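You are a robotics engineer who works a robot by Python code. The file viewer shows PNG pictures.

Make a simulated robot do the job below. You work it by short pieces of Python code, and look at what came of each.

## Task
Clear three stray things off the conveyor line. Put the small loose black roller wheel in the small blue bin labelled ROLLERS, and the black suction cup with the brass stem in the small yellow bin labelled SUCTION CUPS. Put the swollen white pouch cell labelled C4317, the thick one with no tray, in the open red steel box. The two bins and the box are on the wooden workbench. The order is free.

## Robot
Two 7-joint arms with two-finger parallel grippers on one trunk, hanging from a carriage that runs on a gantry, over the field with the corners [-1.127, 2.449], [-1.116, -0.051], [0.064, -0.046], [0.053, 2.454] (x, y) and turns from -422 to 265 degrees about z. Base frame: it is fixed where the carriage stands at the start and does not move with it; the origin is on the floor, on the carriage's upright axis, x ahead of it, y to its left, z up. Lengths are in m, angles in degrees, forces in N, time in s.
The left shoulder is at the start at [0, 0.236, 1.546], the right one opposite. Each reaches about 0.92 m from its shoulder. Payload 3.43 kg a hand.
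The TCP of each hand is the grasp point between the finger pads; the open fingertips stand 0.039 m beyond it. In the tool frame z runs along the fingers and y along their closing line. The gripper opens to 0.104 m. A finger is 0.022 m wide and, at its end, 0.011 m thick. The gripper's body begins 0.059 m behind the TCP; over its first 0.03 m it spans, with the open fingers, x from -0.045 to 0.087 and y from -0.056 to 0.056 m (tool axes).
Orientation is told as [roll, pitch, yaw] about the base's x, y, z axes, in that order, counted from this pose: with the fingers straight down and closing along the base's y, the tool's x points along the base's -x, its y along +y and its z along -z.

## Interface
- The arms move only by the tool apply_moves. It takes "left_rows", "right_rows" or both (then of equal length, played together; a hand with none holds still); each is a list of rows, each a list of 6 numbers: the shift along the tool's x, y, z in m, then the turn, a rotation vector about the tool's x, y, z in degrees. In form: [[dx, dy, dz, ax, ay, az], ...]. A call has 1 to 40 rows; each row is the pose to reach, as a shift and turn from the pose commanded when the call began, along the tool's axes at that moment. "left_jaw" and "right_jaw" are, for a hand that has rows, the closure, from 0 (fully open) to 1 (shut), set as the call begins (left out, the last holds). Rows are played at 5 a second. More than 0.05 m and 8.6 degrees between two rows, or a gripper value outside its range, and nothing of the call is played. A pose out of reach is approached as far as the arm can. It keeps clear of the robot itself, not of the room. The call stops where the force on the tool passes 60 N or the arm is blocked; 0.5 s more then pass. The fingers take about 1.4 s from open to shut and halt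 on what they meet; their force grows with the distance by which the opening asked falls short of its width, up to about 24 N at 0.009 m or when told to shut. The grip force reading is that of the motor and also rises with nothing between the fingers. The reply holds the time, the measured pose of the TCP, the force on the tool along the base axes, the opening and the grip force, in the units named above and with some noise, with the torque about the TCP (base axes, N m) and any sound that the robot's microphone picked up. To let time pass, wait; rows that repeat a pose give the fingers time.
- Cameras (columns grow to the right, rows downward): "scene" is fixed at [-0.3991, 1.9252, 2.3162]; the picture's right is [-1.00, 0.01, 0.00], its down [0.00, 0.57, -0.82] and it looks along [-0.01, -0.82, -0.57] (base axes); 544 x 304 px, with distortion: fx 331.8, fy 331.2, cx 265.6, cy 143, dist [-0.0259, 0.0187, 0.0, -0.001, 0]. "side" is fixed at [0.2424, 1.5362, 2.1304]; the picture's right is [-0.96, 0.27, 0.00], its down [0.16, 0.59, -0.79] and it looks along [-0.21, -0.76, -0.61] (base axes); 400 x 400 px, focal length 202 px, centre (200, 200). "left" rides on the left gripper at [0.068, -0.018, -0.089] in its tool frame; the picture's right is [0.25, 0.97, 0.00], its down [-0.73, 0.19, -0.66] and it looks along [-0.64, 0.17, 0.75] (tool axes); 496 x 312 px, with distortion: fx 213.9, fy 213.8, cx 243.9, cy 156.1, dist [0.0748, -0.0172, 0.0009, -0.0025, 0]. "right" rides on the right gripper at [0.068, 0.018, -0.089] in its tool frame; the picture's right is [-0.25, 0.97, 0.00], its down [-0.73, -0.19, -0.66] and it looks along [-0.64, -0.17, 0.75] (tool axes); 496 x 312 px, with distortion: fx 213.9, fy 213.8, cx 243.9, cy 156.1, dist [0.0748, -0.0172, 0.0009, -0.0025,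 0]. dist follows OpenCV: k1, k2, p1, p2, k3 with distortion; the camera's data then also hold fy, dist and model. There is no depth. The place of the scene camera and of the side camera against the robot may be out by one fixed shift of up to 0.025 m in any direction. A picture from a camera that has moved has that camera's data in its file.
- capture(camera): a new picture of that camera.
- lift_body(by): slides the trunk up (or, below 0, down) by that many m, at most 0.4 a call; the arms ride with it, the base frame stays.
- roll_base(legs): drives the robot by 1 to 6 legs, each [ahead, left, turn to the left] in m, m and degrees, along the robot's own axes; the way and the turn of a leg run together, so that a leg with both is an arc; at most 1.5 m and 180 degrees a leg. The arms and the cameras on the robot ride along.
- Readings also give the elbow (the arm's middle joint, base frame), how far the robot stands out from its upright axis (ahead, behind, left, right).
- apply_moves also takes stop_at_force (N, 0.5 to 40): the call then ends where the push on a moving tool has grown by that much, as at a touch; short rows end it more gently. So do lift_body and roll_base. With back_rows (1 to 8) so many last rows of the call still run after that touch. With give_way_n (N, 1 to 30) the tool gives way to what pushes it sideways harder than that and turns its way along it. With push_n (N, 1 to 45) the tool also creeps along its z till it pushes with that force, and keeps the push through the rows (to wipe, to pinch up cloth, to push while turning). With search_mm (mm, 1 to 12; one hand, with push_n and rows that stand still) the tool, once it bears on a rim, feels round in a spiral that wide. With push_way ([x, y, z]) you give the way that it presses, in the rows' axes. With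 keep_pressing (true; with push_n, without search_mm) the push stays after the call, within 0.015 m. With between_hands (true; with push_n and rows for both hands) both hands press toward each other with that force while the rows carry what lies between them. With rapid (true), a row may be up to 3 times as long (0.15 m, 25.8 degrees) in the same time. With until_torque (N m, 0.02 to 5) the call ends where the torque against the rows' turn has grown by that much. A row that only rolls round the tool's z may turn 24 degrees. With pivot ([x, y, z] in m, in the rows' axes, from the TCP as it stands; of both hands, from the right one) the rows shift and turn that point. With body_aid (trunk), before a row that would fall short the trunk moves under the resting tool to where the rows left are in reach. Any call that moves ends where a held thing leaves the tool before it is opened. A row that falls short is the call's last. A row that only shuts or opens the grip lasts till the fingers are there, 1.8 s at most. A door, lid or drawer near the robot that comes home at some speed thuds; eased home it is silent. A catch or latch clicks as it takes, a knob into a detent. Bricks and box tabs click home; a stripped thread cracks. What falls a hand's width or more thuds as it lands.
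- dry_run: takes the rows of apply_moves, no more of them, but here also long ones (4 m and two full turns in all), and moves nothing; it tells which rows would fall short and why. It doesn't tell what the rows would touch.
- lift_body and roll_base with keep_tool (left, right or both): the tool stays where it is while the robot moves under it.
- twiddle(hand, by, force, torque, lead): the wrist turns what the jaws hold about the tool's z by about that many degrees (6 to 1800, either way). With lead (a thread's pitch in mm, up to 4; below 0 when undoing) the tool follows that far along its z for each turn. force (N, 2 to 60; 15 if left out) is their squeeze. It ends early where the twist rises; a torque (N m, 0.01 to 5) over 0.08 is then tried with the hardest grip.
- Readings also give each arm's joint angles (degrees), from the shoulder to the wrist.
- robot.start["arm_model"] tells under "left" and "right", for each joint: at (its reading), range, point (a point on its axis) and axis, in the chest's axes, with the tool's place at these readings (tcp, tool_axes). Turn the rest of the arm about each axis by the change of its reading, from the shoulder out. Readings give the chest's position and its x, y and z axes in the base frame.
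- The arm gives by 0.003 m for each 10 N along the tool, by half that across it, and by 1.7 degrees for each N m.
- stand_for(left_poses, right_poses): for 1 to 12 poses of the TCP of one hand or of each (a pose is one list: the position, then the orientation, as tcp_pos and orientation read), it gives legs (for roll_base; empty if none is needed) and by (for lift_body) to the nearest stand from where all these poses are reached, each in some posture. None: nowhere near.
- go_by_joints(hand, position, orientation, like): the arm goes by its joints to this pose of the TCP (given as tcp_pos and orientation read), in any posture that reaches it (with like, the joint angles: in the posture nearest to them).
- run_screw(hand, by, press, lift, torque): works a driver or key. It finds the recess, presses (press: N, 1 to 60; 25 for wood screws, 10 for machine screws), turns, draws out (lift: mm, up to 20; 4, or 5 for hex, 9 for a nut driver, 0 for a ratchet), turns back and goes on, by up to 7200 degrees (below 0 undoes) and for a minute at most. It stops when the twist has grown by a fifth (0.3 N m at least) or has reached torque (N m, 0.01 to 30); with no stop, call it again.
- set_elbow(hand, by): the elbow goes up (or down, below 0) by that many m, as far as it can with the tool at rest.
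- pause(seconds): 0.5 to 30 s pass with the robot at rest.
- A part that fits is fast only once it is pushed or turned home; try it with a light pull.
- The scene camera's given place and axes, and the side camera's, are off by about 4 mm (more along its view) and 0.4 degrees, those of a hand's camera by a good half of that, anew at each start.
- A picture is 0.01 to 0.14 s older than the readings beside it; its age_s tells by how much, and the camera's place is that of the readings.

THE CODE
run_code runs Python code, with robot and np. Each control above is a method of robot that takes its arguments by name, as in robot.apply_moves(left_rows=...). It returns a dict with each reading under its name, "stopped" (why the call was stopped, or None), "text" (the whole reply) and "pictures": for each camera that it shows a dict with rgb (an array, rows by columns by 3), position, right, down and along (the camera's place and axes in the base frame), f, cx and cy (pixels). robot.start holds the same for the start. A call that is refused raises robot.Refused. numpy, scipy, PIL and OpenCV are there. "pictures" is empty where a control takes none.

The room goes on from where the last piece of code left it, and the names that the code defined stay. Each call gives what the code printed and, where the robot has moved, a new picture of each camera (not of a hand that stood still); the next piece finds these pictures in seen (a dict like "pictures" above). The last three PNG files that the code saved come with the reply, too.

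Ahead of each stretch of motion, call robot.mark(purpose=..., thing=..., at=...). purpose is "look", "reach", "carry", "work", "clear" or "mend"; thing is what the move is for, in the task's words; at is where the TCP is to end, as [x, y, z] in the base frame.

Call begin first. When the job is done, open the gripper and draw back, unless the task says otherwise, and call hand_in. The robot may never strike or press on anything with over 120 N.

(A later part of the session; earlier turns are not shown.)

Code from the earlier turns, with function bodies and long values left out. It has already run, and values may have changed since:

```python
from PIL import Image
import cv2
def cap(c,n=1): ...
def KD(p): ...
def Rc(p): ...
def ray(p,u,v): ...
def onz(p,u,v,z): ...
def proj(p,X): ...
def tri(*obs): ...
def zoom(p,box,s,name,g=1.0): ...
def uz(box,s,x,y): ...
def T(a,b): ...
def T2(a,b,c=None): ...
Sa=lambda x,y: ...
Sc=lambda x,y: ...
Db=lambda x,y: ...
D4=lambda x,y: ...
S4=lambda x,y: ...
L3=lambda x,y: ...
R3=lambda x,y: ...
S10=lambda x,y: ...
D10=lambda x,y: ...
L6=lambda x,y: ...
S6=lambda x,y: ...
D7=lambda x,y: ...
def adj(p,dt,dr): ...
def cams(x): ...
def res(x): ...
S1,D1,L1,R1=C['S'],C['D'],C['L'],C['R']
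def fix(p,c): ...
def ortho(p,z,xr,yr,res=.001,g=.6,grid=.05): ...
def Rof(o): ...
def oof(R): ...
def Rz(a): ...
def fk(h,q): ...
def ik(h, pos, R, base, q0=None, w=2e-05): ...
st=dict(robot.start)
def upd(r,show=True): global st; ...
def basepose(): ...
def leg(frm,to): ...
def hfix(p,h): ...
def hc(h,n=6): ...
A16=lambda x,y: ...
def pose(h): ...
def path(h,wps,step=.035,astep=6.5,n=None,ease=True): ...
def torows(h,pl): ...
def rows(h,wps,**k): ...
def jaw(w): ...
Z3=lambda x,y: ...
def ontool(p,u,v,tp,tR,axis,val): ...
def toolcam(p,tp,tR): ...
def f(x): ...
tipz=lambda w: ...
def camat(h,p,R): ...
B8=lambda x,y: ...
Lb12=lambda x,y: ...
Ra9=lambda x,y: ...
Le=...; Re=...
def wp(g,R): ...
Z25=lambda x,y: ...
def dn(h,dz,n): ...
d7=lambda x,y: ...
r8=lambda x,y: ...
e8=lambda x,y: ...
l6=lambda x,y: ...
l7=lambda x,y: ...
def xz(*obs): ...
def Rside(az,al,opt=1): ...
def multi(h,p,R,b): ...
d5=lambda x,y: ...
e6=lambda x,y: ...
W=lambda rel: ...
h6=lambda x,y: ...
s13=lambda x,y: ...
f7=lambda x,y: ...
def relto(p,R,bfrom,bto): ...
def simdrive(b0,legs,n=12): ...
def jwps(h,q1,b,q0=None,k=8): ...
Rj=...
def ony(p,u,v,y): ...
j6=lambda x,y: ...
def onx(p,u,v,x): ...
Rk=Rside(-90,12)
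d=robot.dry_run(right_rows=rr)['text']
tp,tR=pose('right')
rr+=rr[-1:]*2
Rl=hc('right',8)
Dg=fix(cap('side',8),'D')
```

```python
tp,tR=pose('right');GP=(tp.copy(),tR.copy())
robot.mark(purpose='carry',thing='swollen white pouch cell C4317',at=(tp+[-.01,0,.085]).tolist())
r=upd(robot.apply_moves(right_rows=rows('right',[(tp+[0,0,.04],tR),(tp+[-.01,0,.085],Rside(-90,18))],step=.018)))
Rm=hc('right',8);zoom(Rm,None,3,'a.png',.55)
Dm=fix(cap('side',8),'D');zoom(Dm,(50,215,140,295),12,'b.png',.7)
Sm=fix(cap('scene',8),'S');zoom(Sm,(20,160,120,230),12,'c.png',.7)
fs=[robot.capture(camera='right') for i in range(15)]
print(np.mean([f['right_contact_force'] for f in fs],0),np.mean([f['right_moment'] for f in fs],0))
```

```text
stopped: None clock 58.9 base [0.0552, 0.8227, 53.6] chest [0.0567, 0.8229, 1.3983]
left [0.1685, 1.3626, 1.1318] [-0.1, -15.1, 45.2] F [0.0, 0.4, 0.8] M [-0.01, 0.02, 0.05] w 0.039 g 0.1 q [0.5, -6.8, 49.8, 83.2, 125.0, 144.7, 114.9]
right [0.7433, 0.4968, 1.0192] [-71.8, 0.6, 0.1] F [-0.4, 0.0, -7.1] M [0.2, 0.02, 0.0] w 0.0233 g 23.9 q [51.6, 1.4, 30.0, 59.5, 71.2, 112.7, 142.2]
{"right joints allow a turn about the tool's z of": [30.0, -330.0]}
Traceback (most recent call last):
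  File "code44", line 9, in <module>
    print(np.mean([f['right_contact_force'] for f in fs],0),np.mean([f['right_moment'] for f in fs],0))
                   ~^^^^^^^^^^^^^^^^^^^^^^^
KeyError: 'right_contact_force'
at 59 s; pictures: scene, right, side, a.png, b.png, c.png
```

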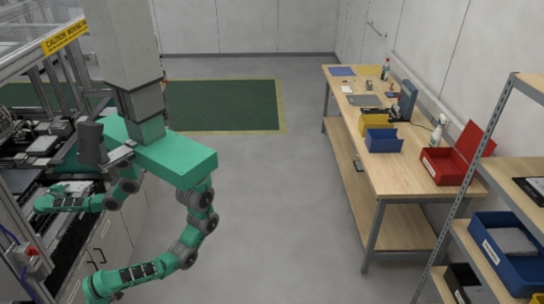

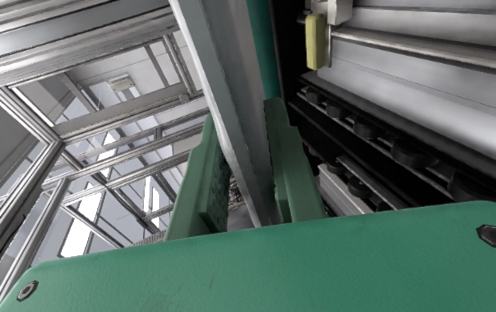

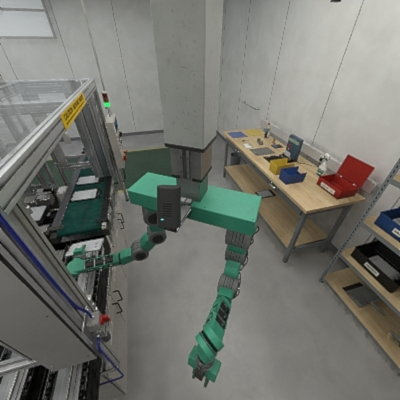

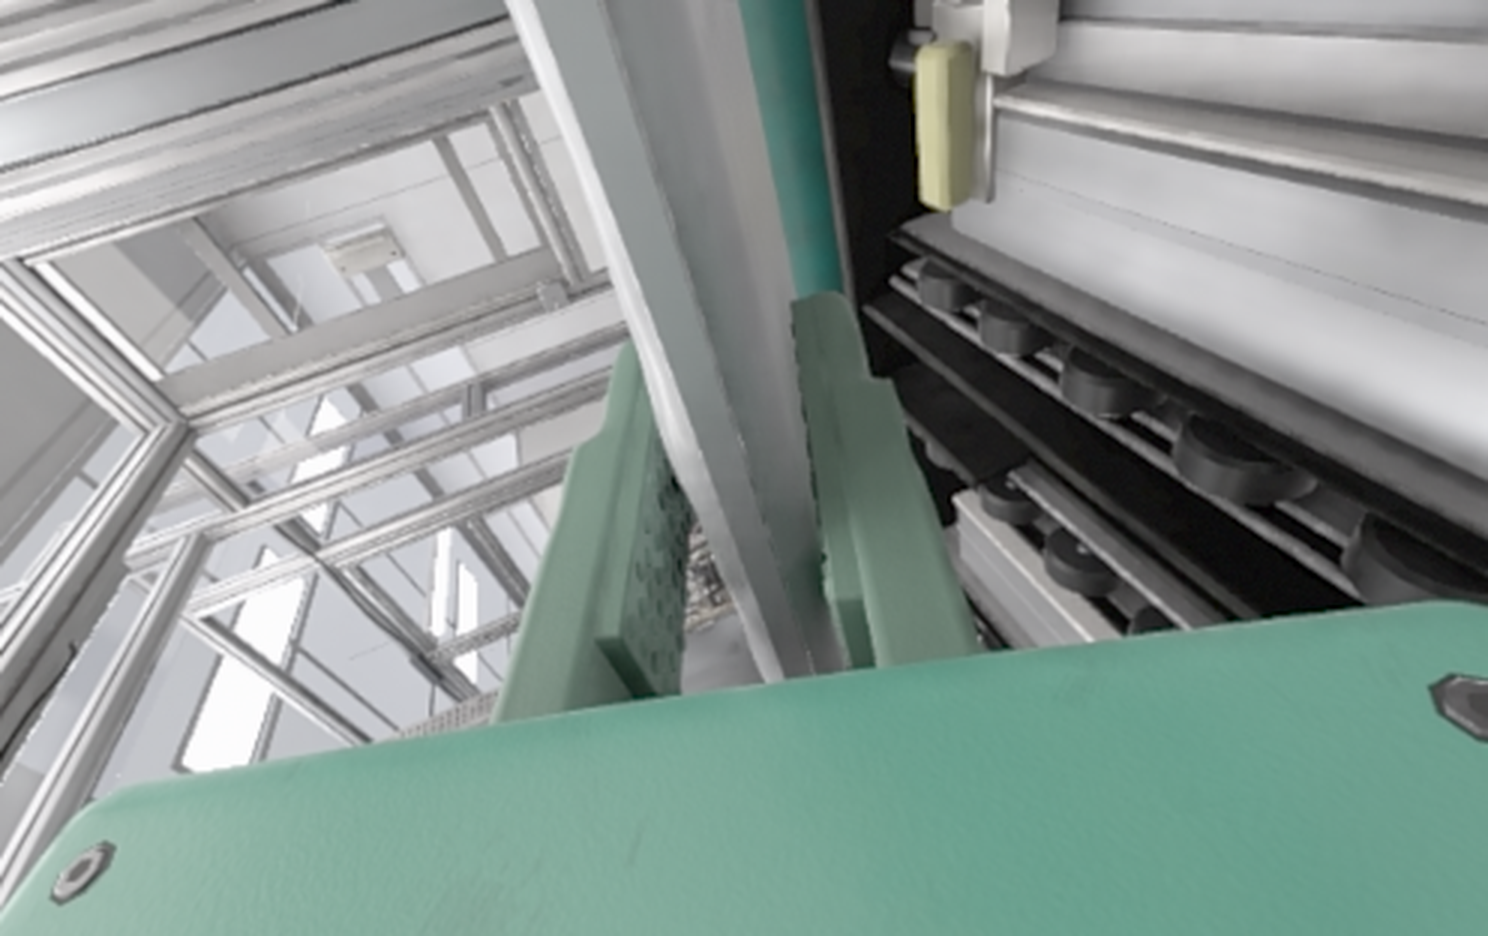

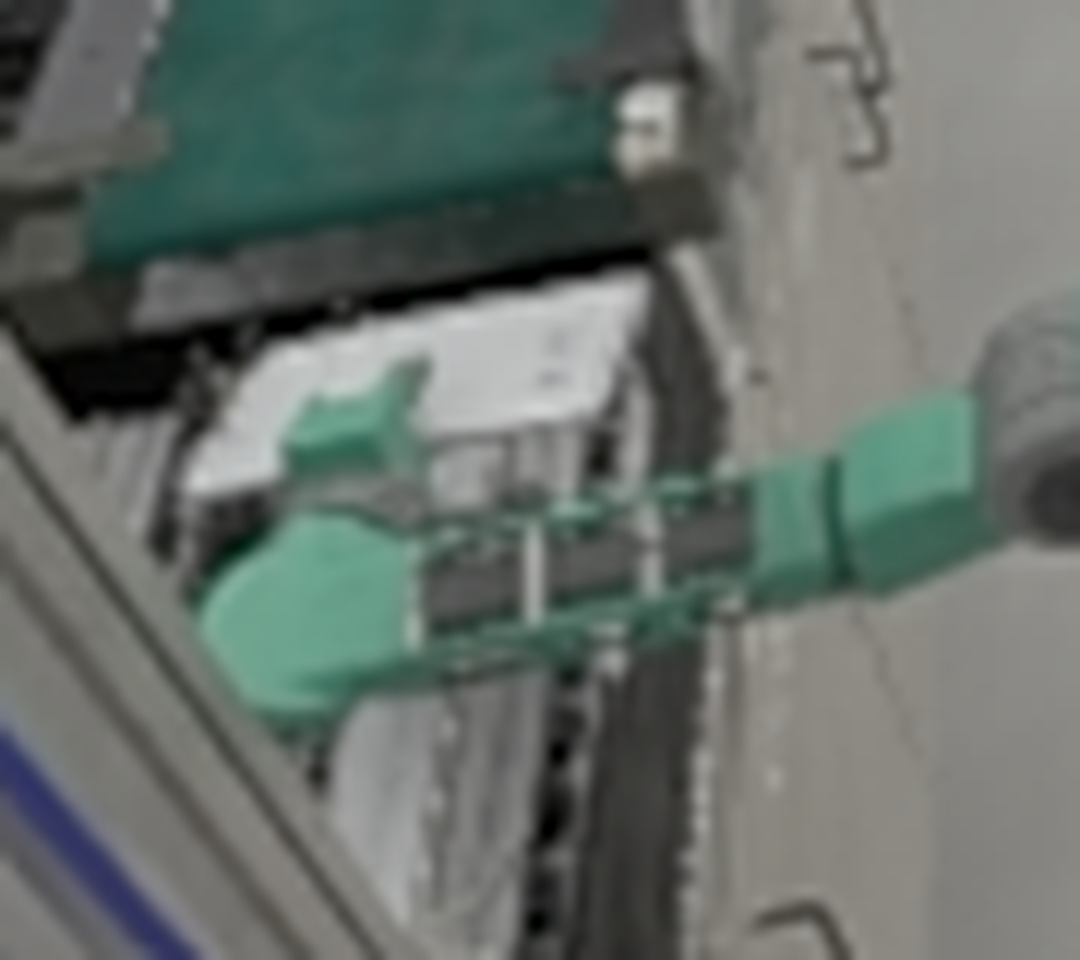

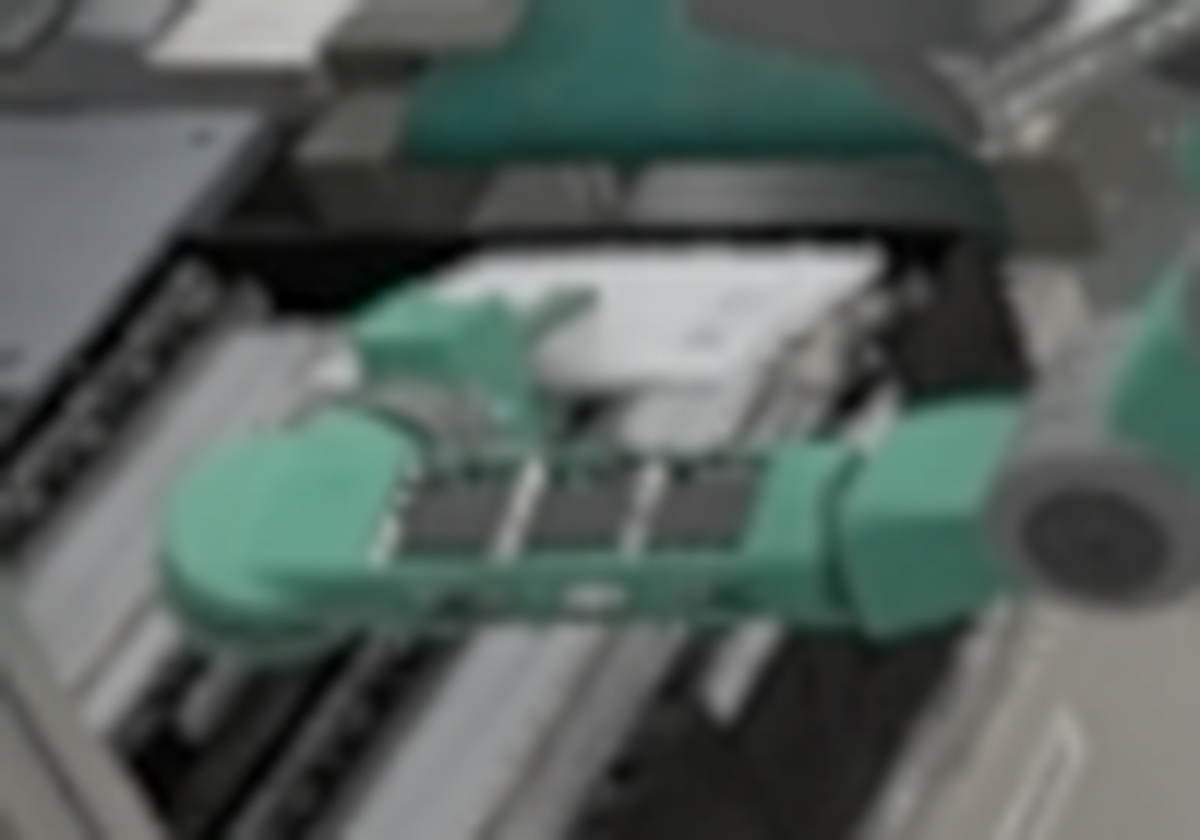

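```python
tp,tR=pose('right')
for q in[(650,272),(598,412),(185,497),(270,350)]: print('D',ontool(Dm,*uz((50,215),12,*q),tp,tR,1,.003))
for q in[(885,245),(735,385),(470,255)]: print('S',ontool(Sm,*uz((20,160),12,*q),tp,tR,1,.003))
for q in[(610,0),(680,240),(740,435),(812,670)]: print('edge bottom',[ontool(Rm,*Z3(*q),tp,tR,2,z).round(4) for z in(-.036,-.040,-.044)])
for q in[(535,0),(625,250),(700,450)]: print('edge top',[ontool(Rm,*Z3(*q),tp,tR,2,z).round(4) for z in(-.04,)])
for q in[(738,0),(790,280)]: print('belly',[ontool(Rm,*Z3(*q),tp,tR,2,z).round(4) for z in(.07,.11)])
BB=np.array([-.88,.62,-75,1.398])
car=relto([-1.46,.238,1.17],Rside(180,30),BB,basepose());print(car[0],oof(car[1]))
q=st['right_joint angles'];q,e,_=ik('right',*car,basepose(),q);print(q,e)
for p,al in(([-1.58,.238,1.13],45),([-1.64,.238,1.0],50),([-1.63,.238,.985],62),([-1.59,.238,.97],78),([-1.56,.238,1.13],70)):
    q,e,pts=ik('right',p,Rside(180,al),BB,q);print(p,q,e,pts[3:6].tolist())
b0=basepose();m_=[-.42,.72,-10];legs=[leg(b0,m_),leg(m_,BB)];l1=[leg(b0,BB)];print(legs,l1)
pts={'c1':car[0]+car[1]@[.11,0,.11],'c2':car[0]+car[1]@[-.12,0,.11],'c3':car[0]+car[1]@[-.12,0,-.04],'rw':car[0]-.2145*car[1][:,2],'lt':pose('left')[0]}
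for b in simdrive(b0,l1,10): print(b.round(2),{k:relto(v,np.eye(3),b0,b)[0].round(2).tolist() for k,v in pts.items()})
print('shelf',tri((S1,415,303),(D1,321,281)),onz(S1,415,303,0.05),ony(S1,513,74,.72))
```

```text
D [0.1069 0.003  0.1243]
D [ 0.1069  0.003  -0.0363]
D [-0.1017  0.003  -0.0361]
D [-0.1058  0.003   0.1196]
S [0.0957 0.003  0.1371]
S [ 0.1099  0.003  -0.0369]
S [-0.1186  0.003   0.1342]
edge bottom [array([ 0.0635,  0.0082, -0.036 ]), array([ 0.0638,  0.0088, -0.04  ]), array([ 0.064 ,  0.0095, -0.044 ])]
edge bottom [array([ 0.0477,  0.0077, -0.036 ]), array([ 0.0491,  0.0085, -0.04  ]), array([ 0.0506,  0.0092, -0.044 ])]
edge bottom [array([ 0.0267,  0.0075, -0.036 ]), array([ 0.0298,  0.0083, -0.04  ]), array([ 0.0328,  0.009 , -0.044 ])]
edge bottom [array([-0.0189,  0.0071, -0.036 ]), array([-0.0124,  0.0079, -0.04  ]), array([-0.0058,  0.0086, -0.044 ])]
edge top [array([ 0.0648,  0.0045, -0.04  ])]
edge top [array([ 0.0494,  0.0041, -0.04  ])]
edge top [array([ 0.0289,  0.004 , -0.04  ])]
belly [array([0.0509, 0.0141, 0.07  ]), array([0.0469, 0.0133, 0.11  ])]
belly [array([-0.0078,  0.013 ,  0.07  ]), array([-0.0266,  0.0119,  0.11  ])]
[0.7171 0.6079 1.17  ] [-60.    0.   38.6]
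[ 42.4 -25.2  44.8 101.9  97.2 103.3 107.1] 0.0
[-1.58, 0.238, 1.13] [ 60.   -6.3  42.2  83.7 117.8 102.7  96.1] 0.0 [[-1.184, 0.483, 1.128], [-1.271, 0.396, 1.155], [-1.428, 0.238, 1.282]]
[-1.64, 0.238, 1.0] [ 65.9   4.   29.7  68.3 130.3  84.  106.6] 0.0 [[-1.21, 0.476, 1.123], [-1.308, 0.396, 1.111], [-1.502, 0.238, 1.164]]
[-1.63, 0.238, 0.985] [ 67.7   8.2  30.5  62.9 134.6  94.8  98.6] 0.0 [[-1.23, 0.466, 1.135], [-1.33, 0.39, 1.123], [-1.529, 0.238, 1.174]]
[-1.59, 0.238, 0.97] [ 68.7  10.   32.8  58.  136.9 111.1  89.4] 0.0 [[-1.241, 0.461, 1.146], [-1.343, 0.387, 1.132], [-1.545, 0.238, 1.18]]
[-1.56, 0.238, 1.13] [ 64.7   0.3  53.7  66.8 118.2 132.4  76.5] 0.0 [[-1.225, 0.46, 1.171], [-1.319, 0.38, 1.201], [-1.487, 0.238, 1.332]]
[[-0.5064254066423463, 0.08582896009651146, -63.6], [-0.2867184681318361, -0.405919278616289, -65.0]] [[-1.0994109143714539, -0.4649092551414692, -128.6]]
[ 0.06  0.82 53.6 ] {'c1': [0.69, 0.46, 1.12], 'c2': [0.87, 0.61, 1.12], 'c3': [0.79, 0.71, 1.19], 'rw': [0.6, 0.75, 1.28], 'lt': [0.17, 1.36, 1.13]}
[ 0.02  0.71 40.74] {'c1': [0.55, 0.22, 1.12], 'c2': [0.76, 0.32, 1.12], 'c3': [0.71, 0.44, 1.19], 'rw': [0.53, 0.52, 1.28], 'lt': [0.25, 1.21, 1.13]}
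[-0.05  0.61 27.88] {'c1': [0.37, 0.01, 1.12], 'c2': [0.59, 0.06, 1.12], 'c3': [0.56, 0.19, 1.19], 'rw': [0.41, 0.31, 1.28], 'lt': [0.29, 1.05, 1.13]}
[-0.13  0.53 15.02] {'c1': [0.14, -0.15, 1.12], 'c2': [0.37, -0.15, 1.12], 'c3': [0.37, -0.02, 1.19], 'rw': [0.25, 0.13, 1.28], 'lt': [0.29, 0.88, 1.13]}
[-0.24  0.46  2.16] {'c1': [-0.12, -0.25, 1.12], 'c2': [0.1, -0.31, 1.12], 'c3': [0.13, -0.18, 1.19], 'rw': [0.05, -0.0, 1.28], 'lt': [0.26, 0.71, 1.13]}
[ -0.35   0.43 -10.7 ] {'c1': [-0.4, -0.3, 1.12], 'c2': [-0.19, -0.4, 1.12], 'c3': [-0.13, -0.28, 1.19], 'rw': [-0.18, -0.09, 1.28], 'lt': [0.19, 0.56, 1.13]}
[ -0.47   0.41 -23.56] {'c1': [-0.68, -0.28, 1.12], 'c2': [-0.5, -0.43, 1.12], 'c3': [-0.41, -0.33, 1.19], 'rw': [-0.41, -0.13, 1.28], 'lt': [0.08, 0.43, 1.13]}
[ -0.59   0.43 -36.42] {'c1': [-0.94, -0.2, 1.12], 'c2': [-0.8, -0.38, 1.12], 'c3': [-0.7, -0.3, 1.19], 'rw': [-0.66, -0.12, 1.28], 'lt': [-0.05, 0.32, 1.13]}
[ -0.7    0.47 -49.28] {'c1': [-1.19, -0.07, 1.12], 'c2': [-1.09, -0.28, 1.12], 'c3': [-0.97, -0.22, 1.19], 'rw': [-0.89, -0.05, 1.28], 'lt': [-0.2, 0.24, 1.13]}
[ -0.8    0.53 -62.14] {'c1': [-1.4, 0.12, 1.12], 'c2': [-1.35, -0.11, 1.12], 'c3': [-1.22, -0.08, 1.19], 'rw': [-1.1, 0.07, 1.28], 'lt': [-0.36, 0.2, 1.13]}
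[ -0.88   0.62 -75.  ] {'c1': [-1.56, 0.35, 1.12], 'c2': [-1.56, 0.12, 1.12], 'c3': [-1.43, 0.12, 1.19], 'rw': [-1.28, 0.24, 1.28], 'lt': [-0.53, 0.2, 1.13]}
shelf (array([-1.4701,  0.6807,  0.0018]), [0.0408, 0.0408]) [-1.4747  0.6655  0.05  ] [-1.4052  0.72    1.7988]
at 59 s; pictures: none, as the robot has not moved
```

```python
robot.mark(purpose='carry',thing='swollen white pouch cell C4317',at=[-1.64,.24,1.0])
rr=rows('right',[car],step=.03,astep=5.5);d=robot.dry_run(right_rows=rr)['text'];print(len(rr),d)
if d.startswith('every'):
    r=upd(robot.apply_moves(right_rows=rr))
    if r['stopped'] is None and r['right_gripper_width']>.021:
        r=upd(robot.roll_base(legs=[leg(basepose(),BB)]))
Rn=hc('right',8);zoom(Rn,None,3,'a.png',.7)
Dn=fix(cap('side',8),'D');zoom(Dn,(280,130,390,220),10,'b.png',.7)
Sn=fix(cap('scene',8),'S');zoom(Sn,(385,95,505,195),10,'c.png',.7)
```

```text
9 every row is in reach
stopped: None clock 61.2 base [0.0552, 0.8227, 53.6] chest [0.057, 0.8222, 1.4017]
left [0.1685, 1.3625, 1.1317] [-0.1, -15.1, 45.2] F [-0.3, -0.4, -1.0] M [-0.02, 0.02, -0.01] w 0.039 g 0.1 q [0.5, -5.9, 47.6, 84.6, 124.8, 145.0, 114.7]
right [0.7175, 0.6091, 1.1711] [-60.2, 0.5, 38.7] F [0.3, -0.2, -7.6] M [0.2, 0.17, 0.01] w 0.0233 g 23.9 q [42.3, -28.2, 49.6, 98.6, 97.3, 102.1, 108.6]
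{"right joints allow a turn about the tool's z of": [70.0, -290.0]}
stopped: None clock 67.6 base [-0.8766, 0.6373, -77.7] chest [-0.876, 0.6418, 1.4024]
left [-0.5435, 0.2023, 1.1305] [-0.1, -15.1, -86.1] F [1.1, 0.5, -0.2] M [0.02, 0.01, 0.03] w 0.039 g 0.0 q [0.5, -5.9, 47.6, 84.7, 124.8, 145.0, 114.7]
right [-1.4739, 0.2891, 1.1717] [-60.5, 0.3, -92.6] F [0.1, -0.7, -8.0] M [0.02, -0.2, 0.0] w 0.0233 g 24.4 q [42.3, -28.3, 49.4, 98.9, 97.5, 101.5, 109.0]
{'cut short': 'leg 1'}
at 68 s; pictures: scene, right, left, side, a.png, b.png, c.png
```

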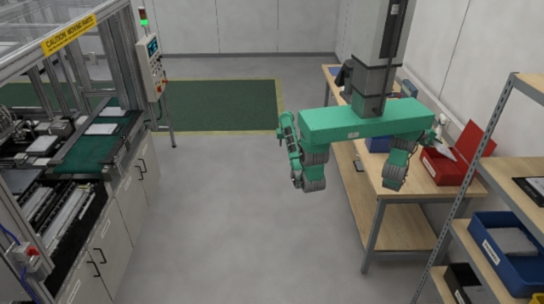

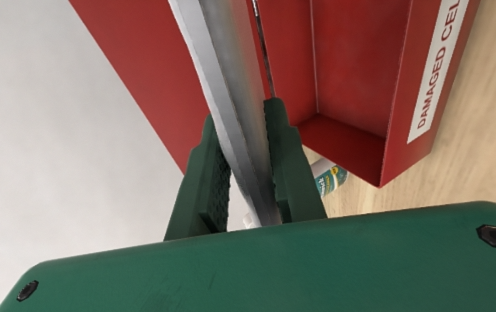

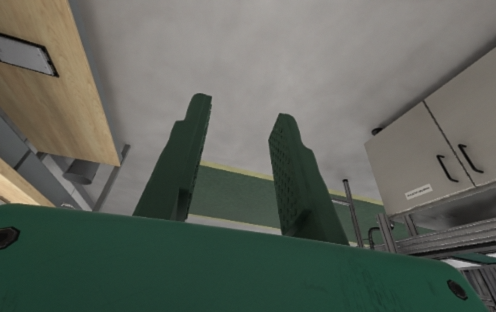

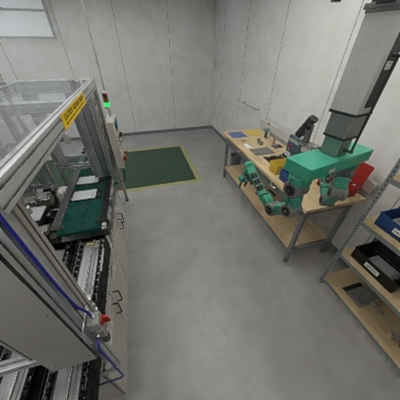

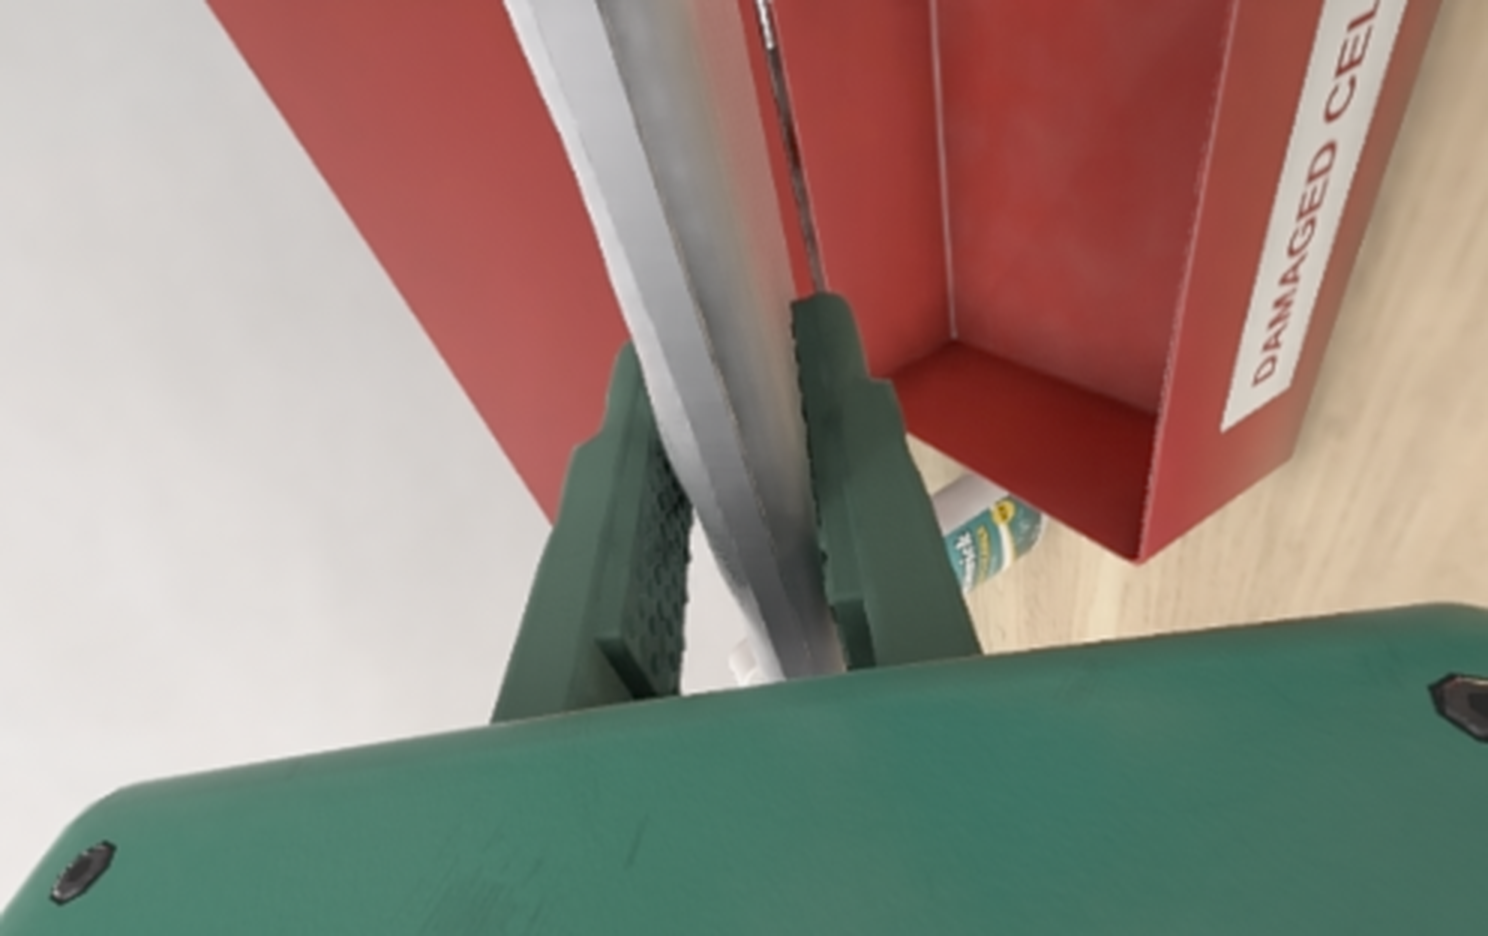

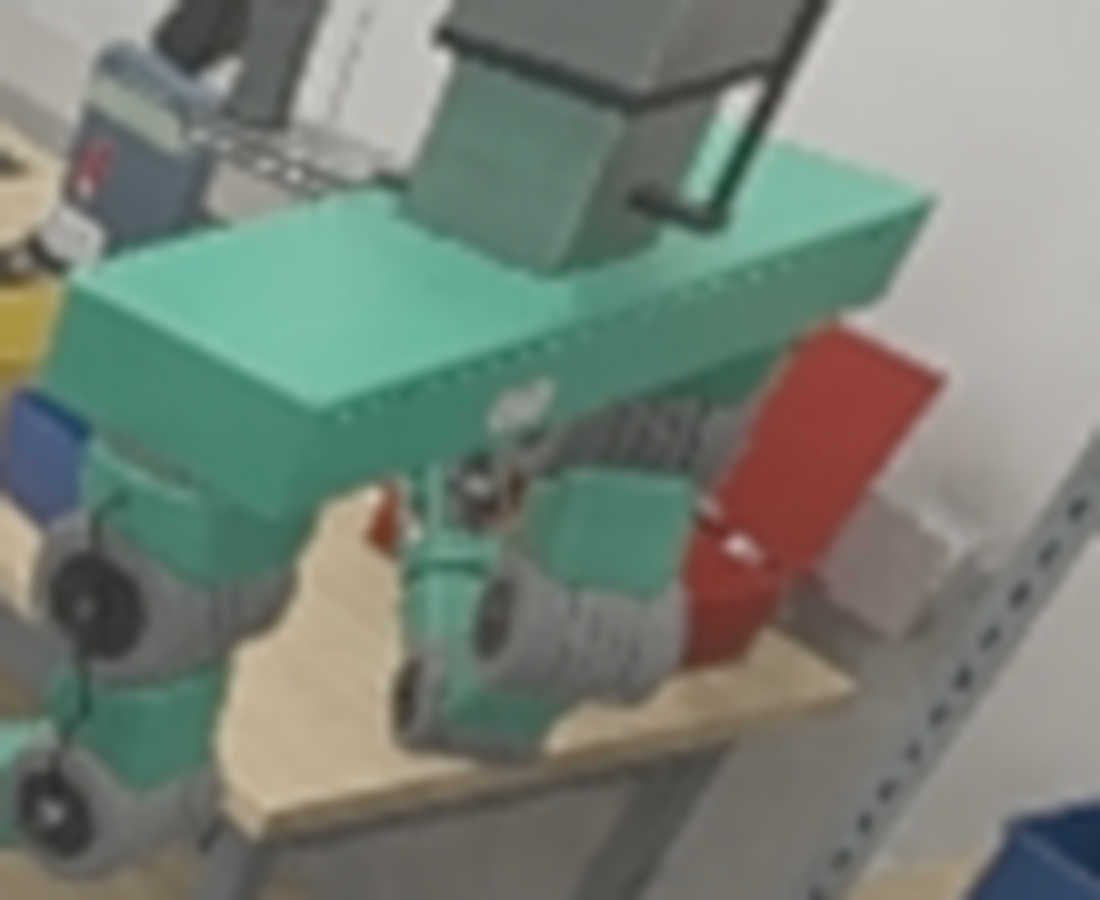

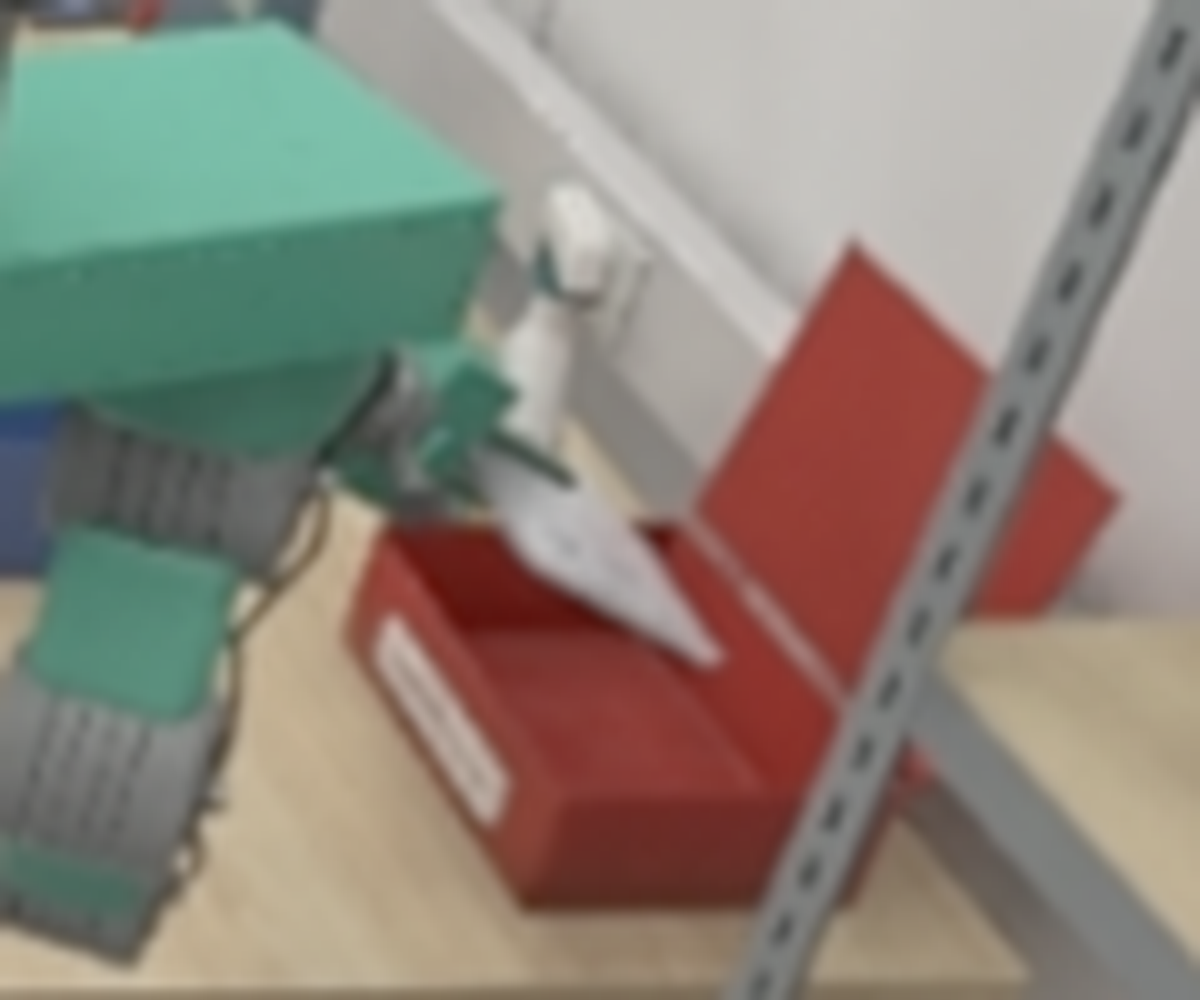

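```python
n3=lambda x,y:(Rn,*Z3(x,y))
print('rim corner',tri(n3(1139,564),h6(937,462)),'bottom',tri(n3(1292,458),h6(940,230)))
print('rim',[onz(*n3(*q),1.0).round(4) for q in[(1139,564),(1182,260),(1234,0),(908,432)]])
print('floor',[onz(*n3(*q),.903).round(4) for q in[(955,340),(932,0),(1155,414)]],'out',[onz(*n3(*q),.901).round(4) for q in[(1292,458),(1441,0)]])
print('back rim',[onz(*n3(*q),1.0).round(4) for q in[(828,290),(772,0)]])
XF,XB,ZF,ZR=-1.510,-1.723,.903,1.001
def ax2(al):
    a=np.radians(al);return np.array([np.sin(a),-np.cos(a)]),np.array([-np.cos(a),-np.sin(a)])  # tool y, z in (x,z)
def handpoly(T,al,w):
    y,z=ax2(al);t=tipz(w);P=lambda L:np.array([T+a*y+b*z for a,b in L])
    fg=lambda s:P([(s*w/2,t),(s*(w/2+.011),t),(s*(w/2+.011),t-.028),(s*(w/2+.015),t-.033),(s*(w/2+.015),-.062),(s*w/2,-.062)])
    return [fg(1),fg(-1),P([(.058,-.059),(-.058,-.059),(-.062,-.13),(.062,-.13)])]
def cellpoly(Fe,be):
    y,z=ax2(be);return np.array([Fe+a*y+b*z for a,b in[(0,0),(.004,-.03),(.005,-.075),(.004,-.12),(0,-.15),(-.008,-.15),(-.016,-.12),(-.019,-.075),(-.016,-.03),(-.008,0)]])
def draw(states,name):
    ims=[]
    for T,al,w,Fe,be in states:
        im=np.full((420,420,3),255,np.uint8);f=lambda P:np.round(np.c_[(-1.44-P[:,0])*1350,(1.19-P[:,1])*1350]).astype(np.int32)
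        cv2.polylines(im,[f(np.array([[XF,ZR],[XF,ZF],[XB,ZF],[XB,ZR]]))],False,(200,0,0),2)
        cv2.polylines(im,[f(p) for p in handpoly(T,al,w)],True,(0,130,0),1);cv2.polylines(im,[f(cellpoly(Fe,be))],True,(0,0,200),1)
        cv2.putText(im,'a%.0f b%.0f w%.3f'%(al,be,w),(5,15),0,.5,(0,0,0));ims.append(im)
    while len(ims)%3: ims.append(np.full((420,420,3),255,np.uint8))
    Image.fromarray(np.vstack([np.hstack(ims[i:i+3]) for i in range(0,len(ims),3)])).save(name)
def state(Fe,be,al,s,w):
    E=Fe-.15*ax2(be)[1];y,z=ax2(al);return (E+s*z-w/2*y-tipz(w)*z,al,w,Fe,be)
Fe=np.array([XB+.012,ZF]);a0=48
y,z=ax2(a0);T0=Fe-.110*z-.007*y;print(T0)
sts=[(T0,a0,.0233,Fe,a0)]+[state(Fe,*k) for k in[(31,50,.072,.104),(26,56,.060,.104),(21,62,.047,.104),(16,68,.034,.104),(12,72,.022,.104),(9,75,.012,.104),(6.5,76,.003,.104),(5.5,77,-.003,.104)]]
for s_ in sts: print(s_[0],s_[1])
draw(sts,'a.png')
```

```text
rim corner (array([-1.5095,  0.0901,  0.9965]), [0.0003, 0.0003]) bottom (array([-1.5091,  0.091 ,  0.898 ]), [0.0011, 0.0011])
rim [array([-1.507 ,  0.0951,  1.    ]), array([-1.5085,  0.2379,  1.    ]), array([-1.5068,  0.3053,  1.    ]), array([-1.6588,  0.0932,  1.    ])]
floor [array([-1.721 ,  0.0902,  0.903 ]), array([-1.7227,  0.2982,  0.903 ]), array([-1.5701,  0.0921,  0.903 ])] out [array([-1.5068,  0.0945,  0.901 ]), array([-1.5076,  0.2759,  0.901 ])]
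back rim [array([-1.721 ,  0.1759,  1.    ]), array([-1.7214,  0.3256,  1.    ])]
[-1.6426  0.9894]
[-1.6426  0.9894] 48
[-1.6435  0.9884] 50
[-1.631   0.9804] 56
[-1.6206  0.9741] 62
[-1.6132  0.9685] 68
[-1.6085  0.9664] 72
[-1.6061  0.966 ] 75
[-1.6037  0.9675] 76
[-1.6029  0.97  ] 77
at 68 s; pictures: a.png
```

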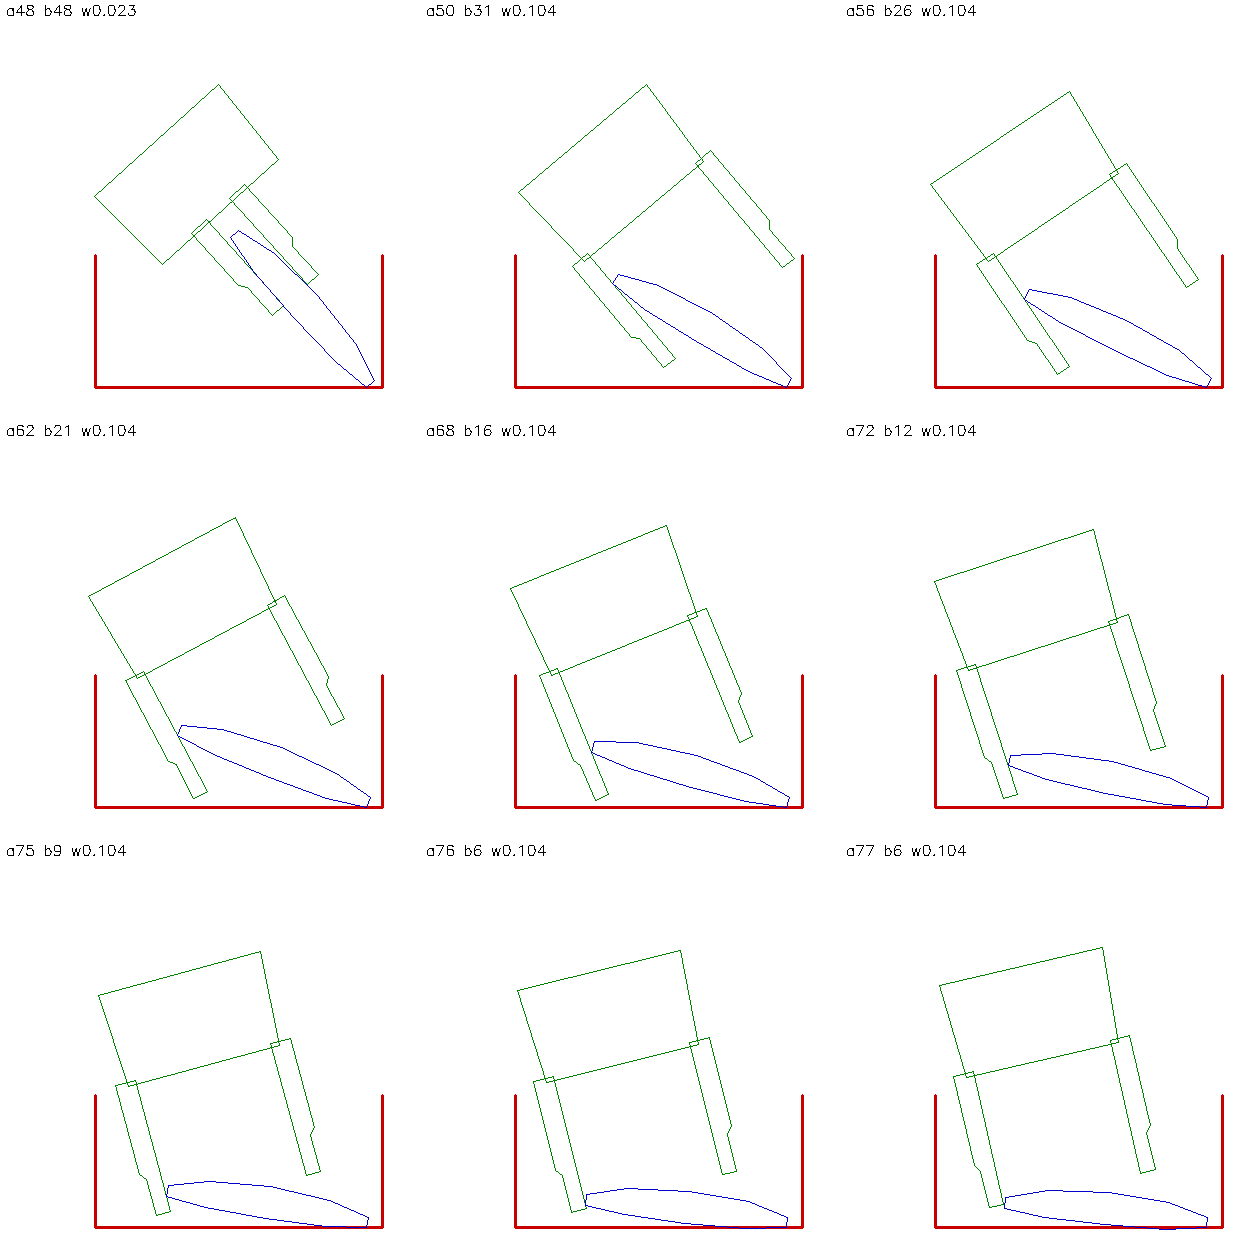

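```python
Rp=Rside(180.2,46);YC=.242
rr=rows('right',[([-1.58,.246,1.135],Rside(180,41)),([-1.628,YC,1.06],Rp),([-1.638,YC,1.0],Rp)],step=.026,astep=4.5)
d=robot.dry_run(right_rows=rr)['text'];print(len(rr),d)
if d.startswith('every'):
    robot.mark(purpose='carry',thing='swollen white pouch cell C4317',at=[-1.638,YC,.987])
    r=upd(robot.apply_moves(right_rows=rr))
    f=np.array(r['right_contact_force'])
    if r['stopped'] is None and np.linalg.norm(f-[0,0,-7.5])<2.5 and np.linalg.norm(np.array(r['right_tcp_pos'])-[-1.638,YC,1.0])<.006:
        r=upd(robot.apply_moves(right_rows=rows('right',[([-1.638,YC,.981],Rp)],n=6,ease=False),stop_at_force=3))
Ro_=hc('right',8);zoom(Ro_,None,3,'a.png',.6)
So=fix(cap('scene',8),'S');zoom(So,(385,95,505,195),10,'c.png',.7)
```

```text
12 every row is in reach
stopped: None clock 70.3 base [-0.8767, 0.6374, -77.7] chest [-0.8761, 0.6418, 1.4024]
left [-0.5436, 0.2023, 1.1306] [-0.1, -15.2, -86.1] F [0.5, -0.1, 0.8] M [-0.02, -0.03, 0.0] w 0.039 g 0.1 q [0.5, -5.9, 47.6, 84.7, 124.8, 145.0, 114.7]
right [-1.6366, 0.241, 0.999] [-44.2, -0.3, -90.0] F [0.3, 0.1, -7.2] M [0.01, -0.2, 0.0] w 0.0233 g 23.6 q [59.7, 5.1, 31.4, 62.3, 127.0, 78.5, 114.6]
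{"right joints allow a turn about the tool's z of": [60.0, -300.0]}
stopped: stopped in row 4 (right hand): the force on the tool changed by as much as was asked; the commanded pose now lies on the row's line, as far along as the tool got clock 71.7 base [-0.8767, 0.6375, -77.7] chest [-0.8762, 0.6419, 1.4024]
left [-0.5437, 0.2024, 1.1305] [-0.1, -15.1, -86.1] F [-0.2, 0.9, -0.5] M [0.02, 0.03, 0.01] w 0.039 g 0.1 q [0.5, -5.9, 47.6, 84.7, 124.8, 145.0, 114.7]
right [-1.638, 0.2411, 0.9931] [-44.1, 0.0, -89.8] F [0.2, 0.5, -4.7] M [0.2, -0.1, -0.07] w 0.0228 g 24.1 q [59.8, 5.2, 30.9, 62.0, 127.2, 77.8, 114.9]
{"right joints allow a turn about the tool's z of": [60.0, -300.0], 'stopped in row 4 (right hand)': "the force on the tool changed by as much as was asked; the commanded pose now lies on the row's line, as far along as the tool got"}
at 72 s; pictures: scene, right, side, a.png, c.png
```

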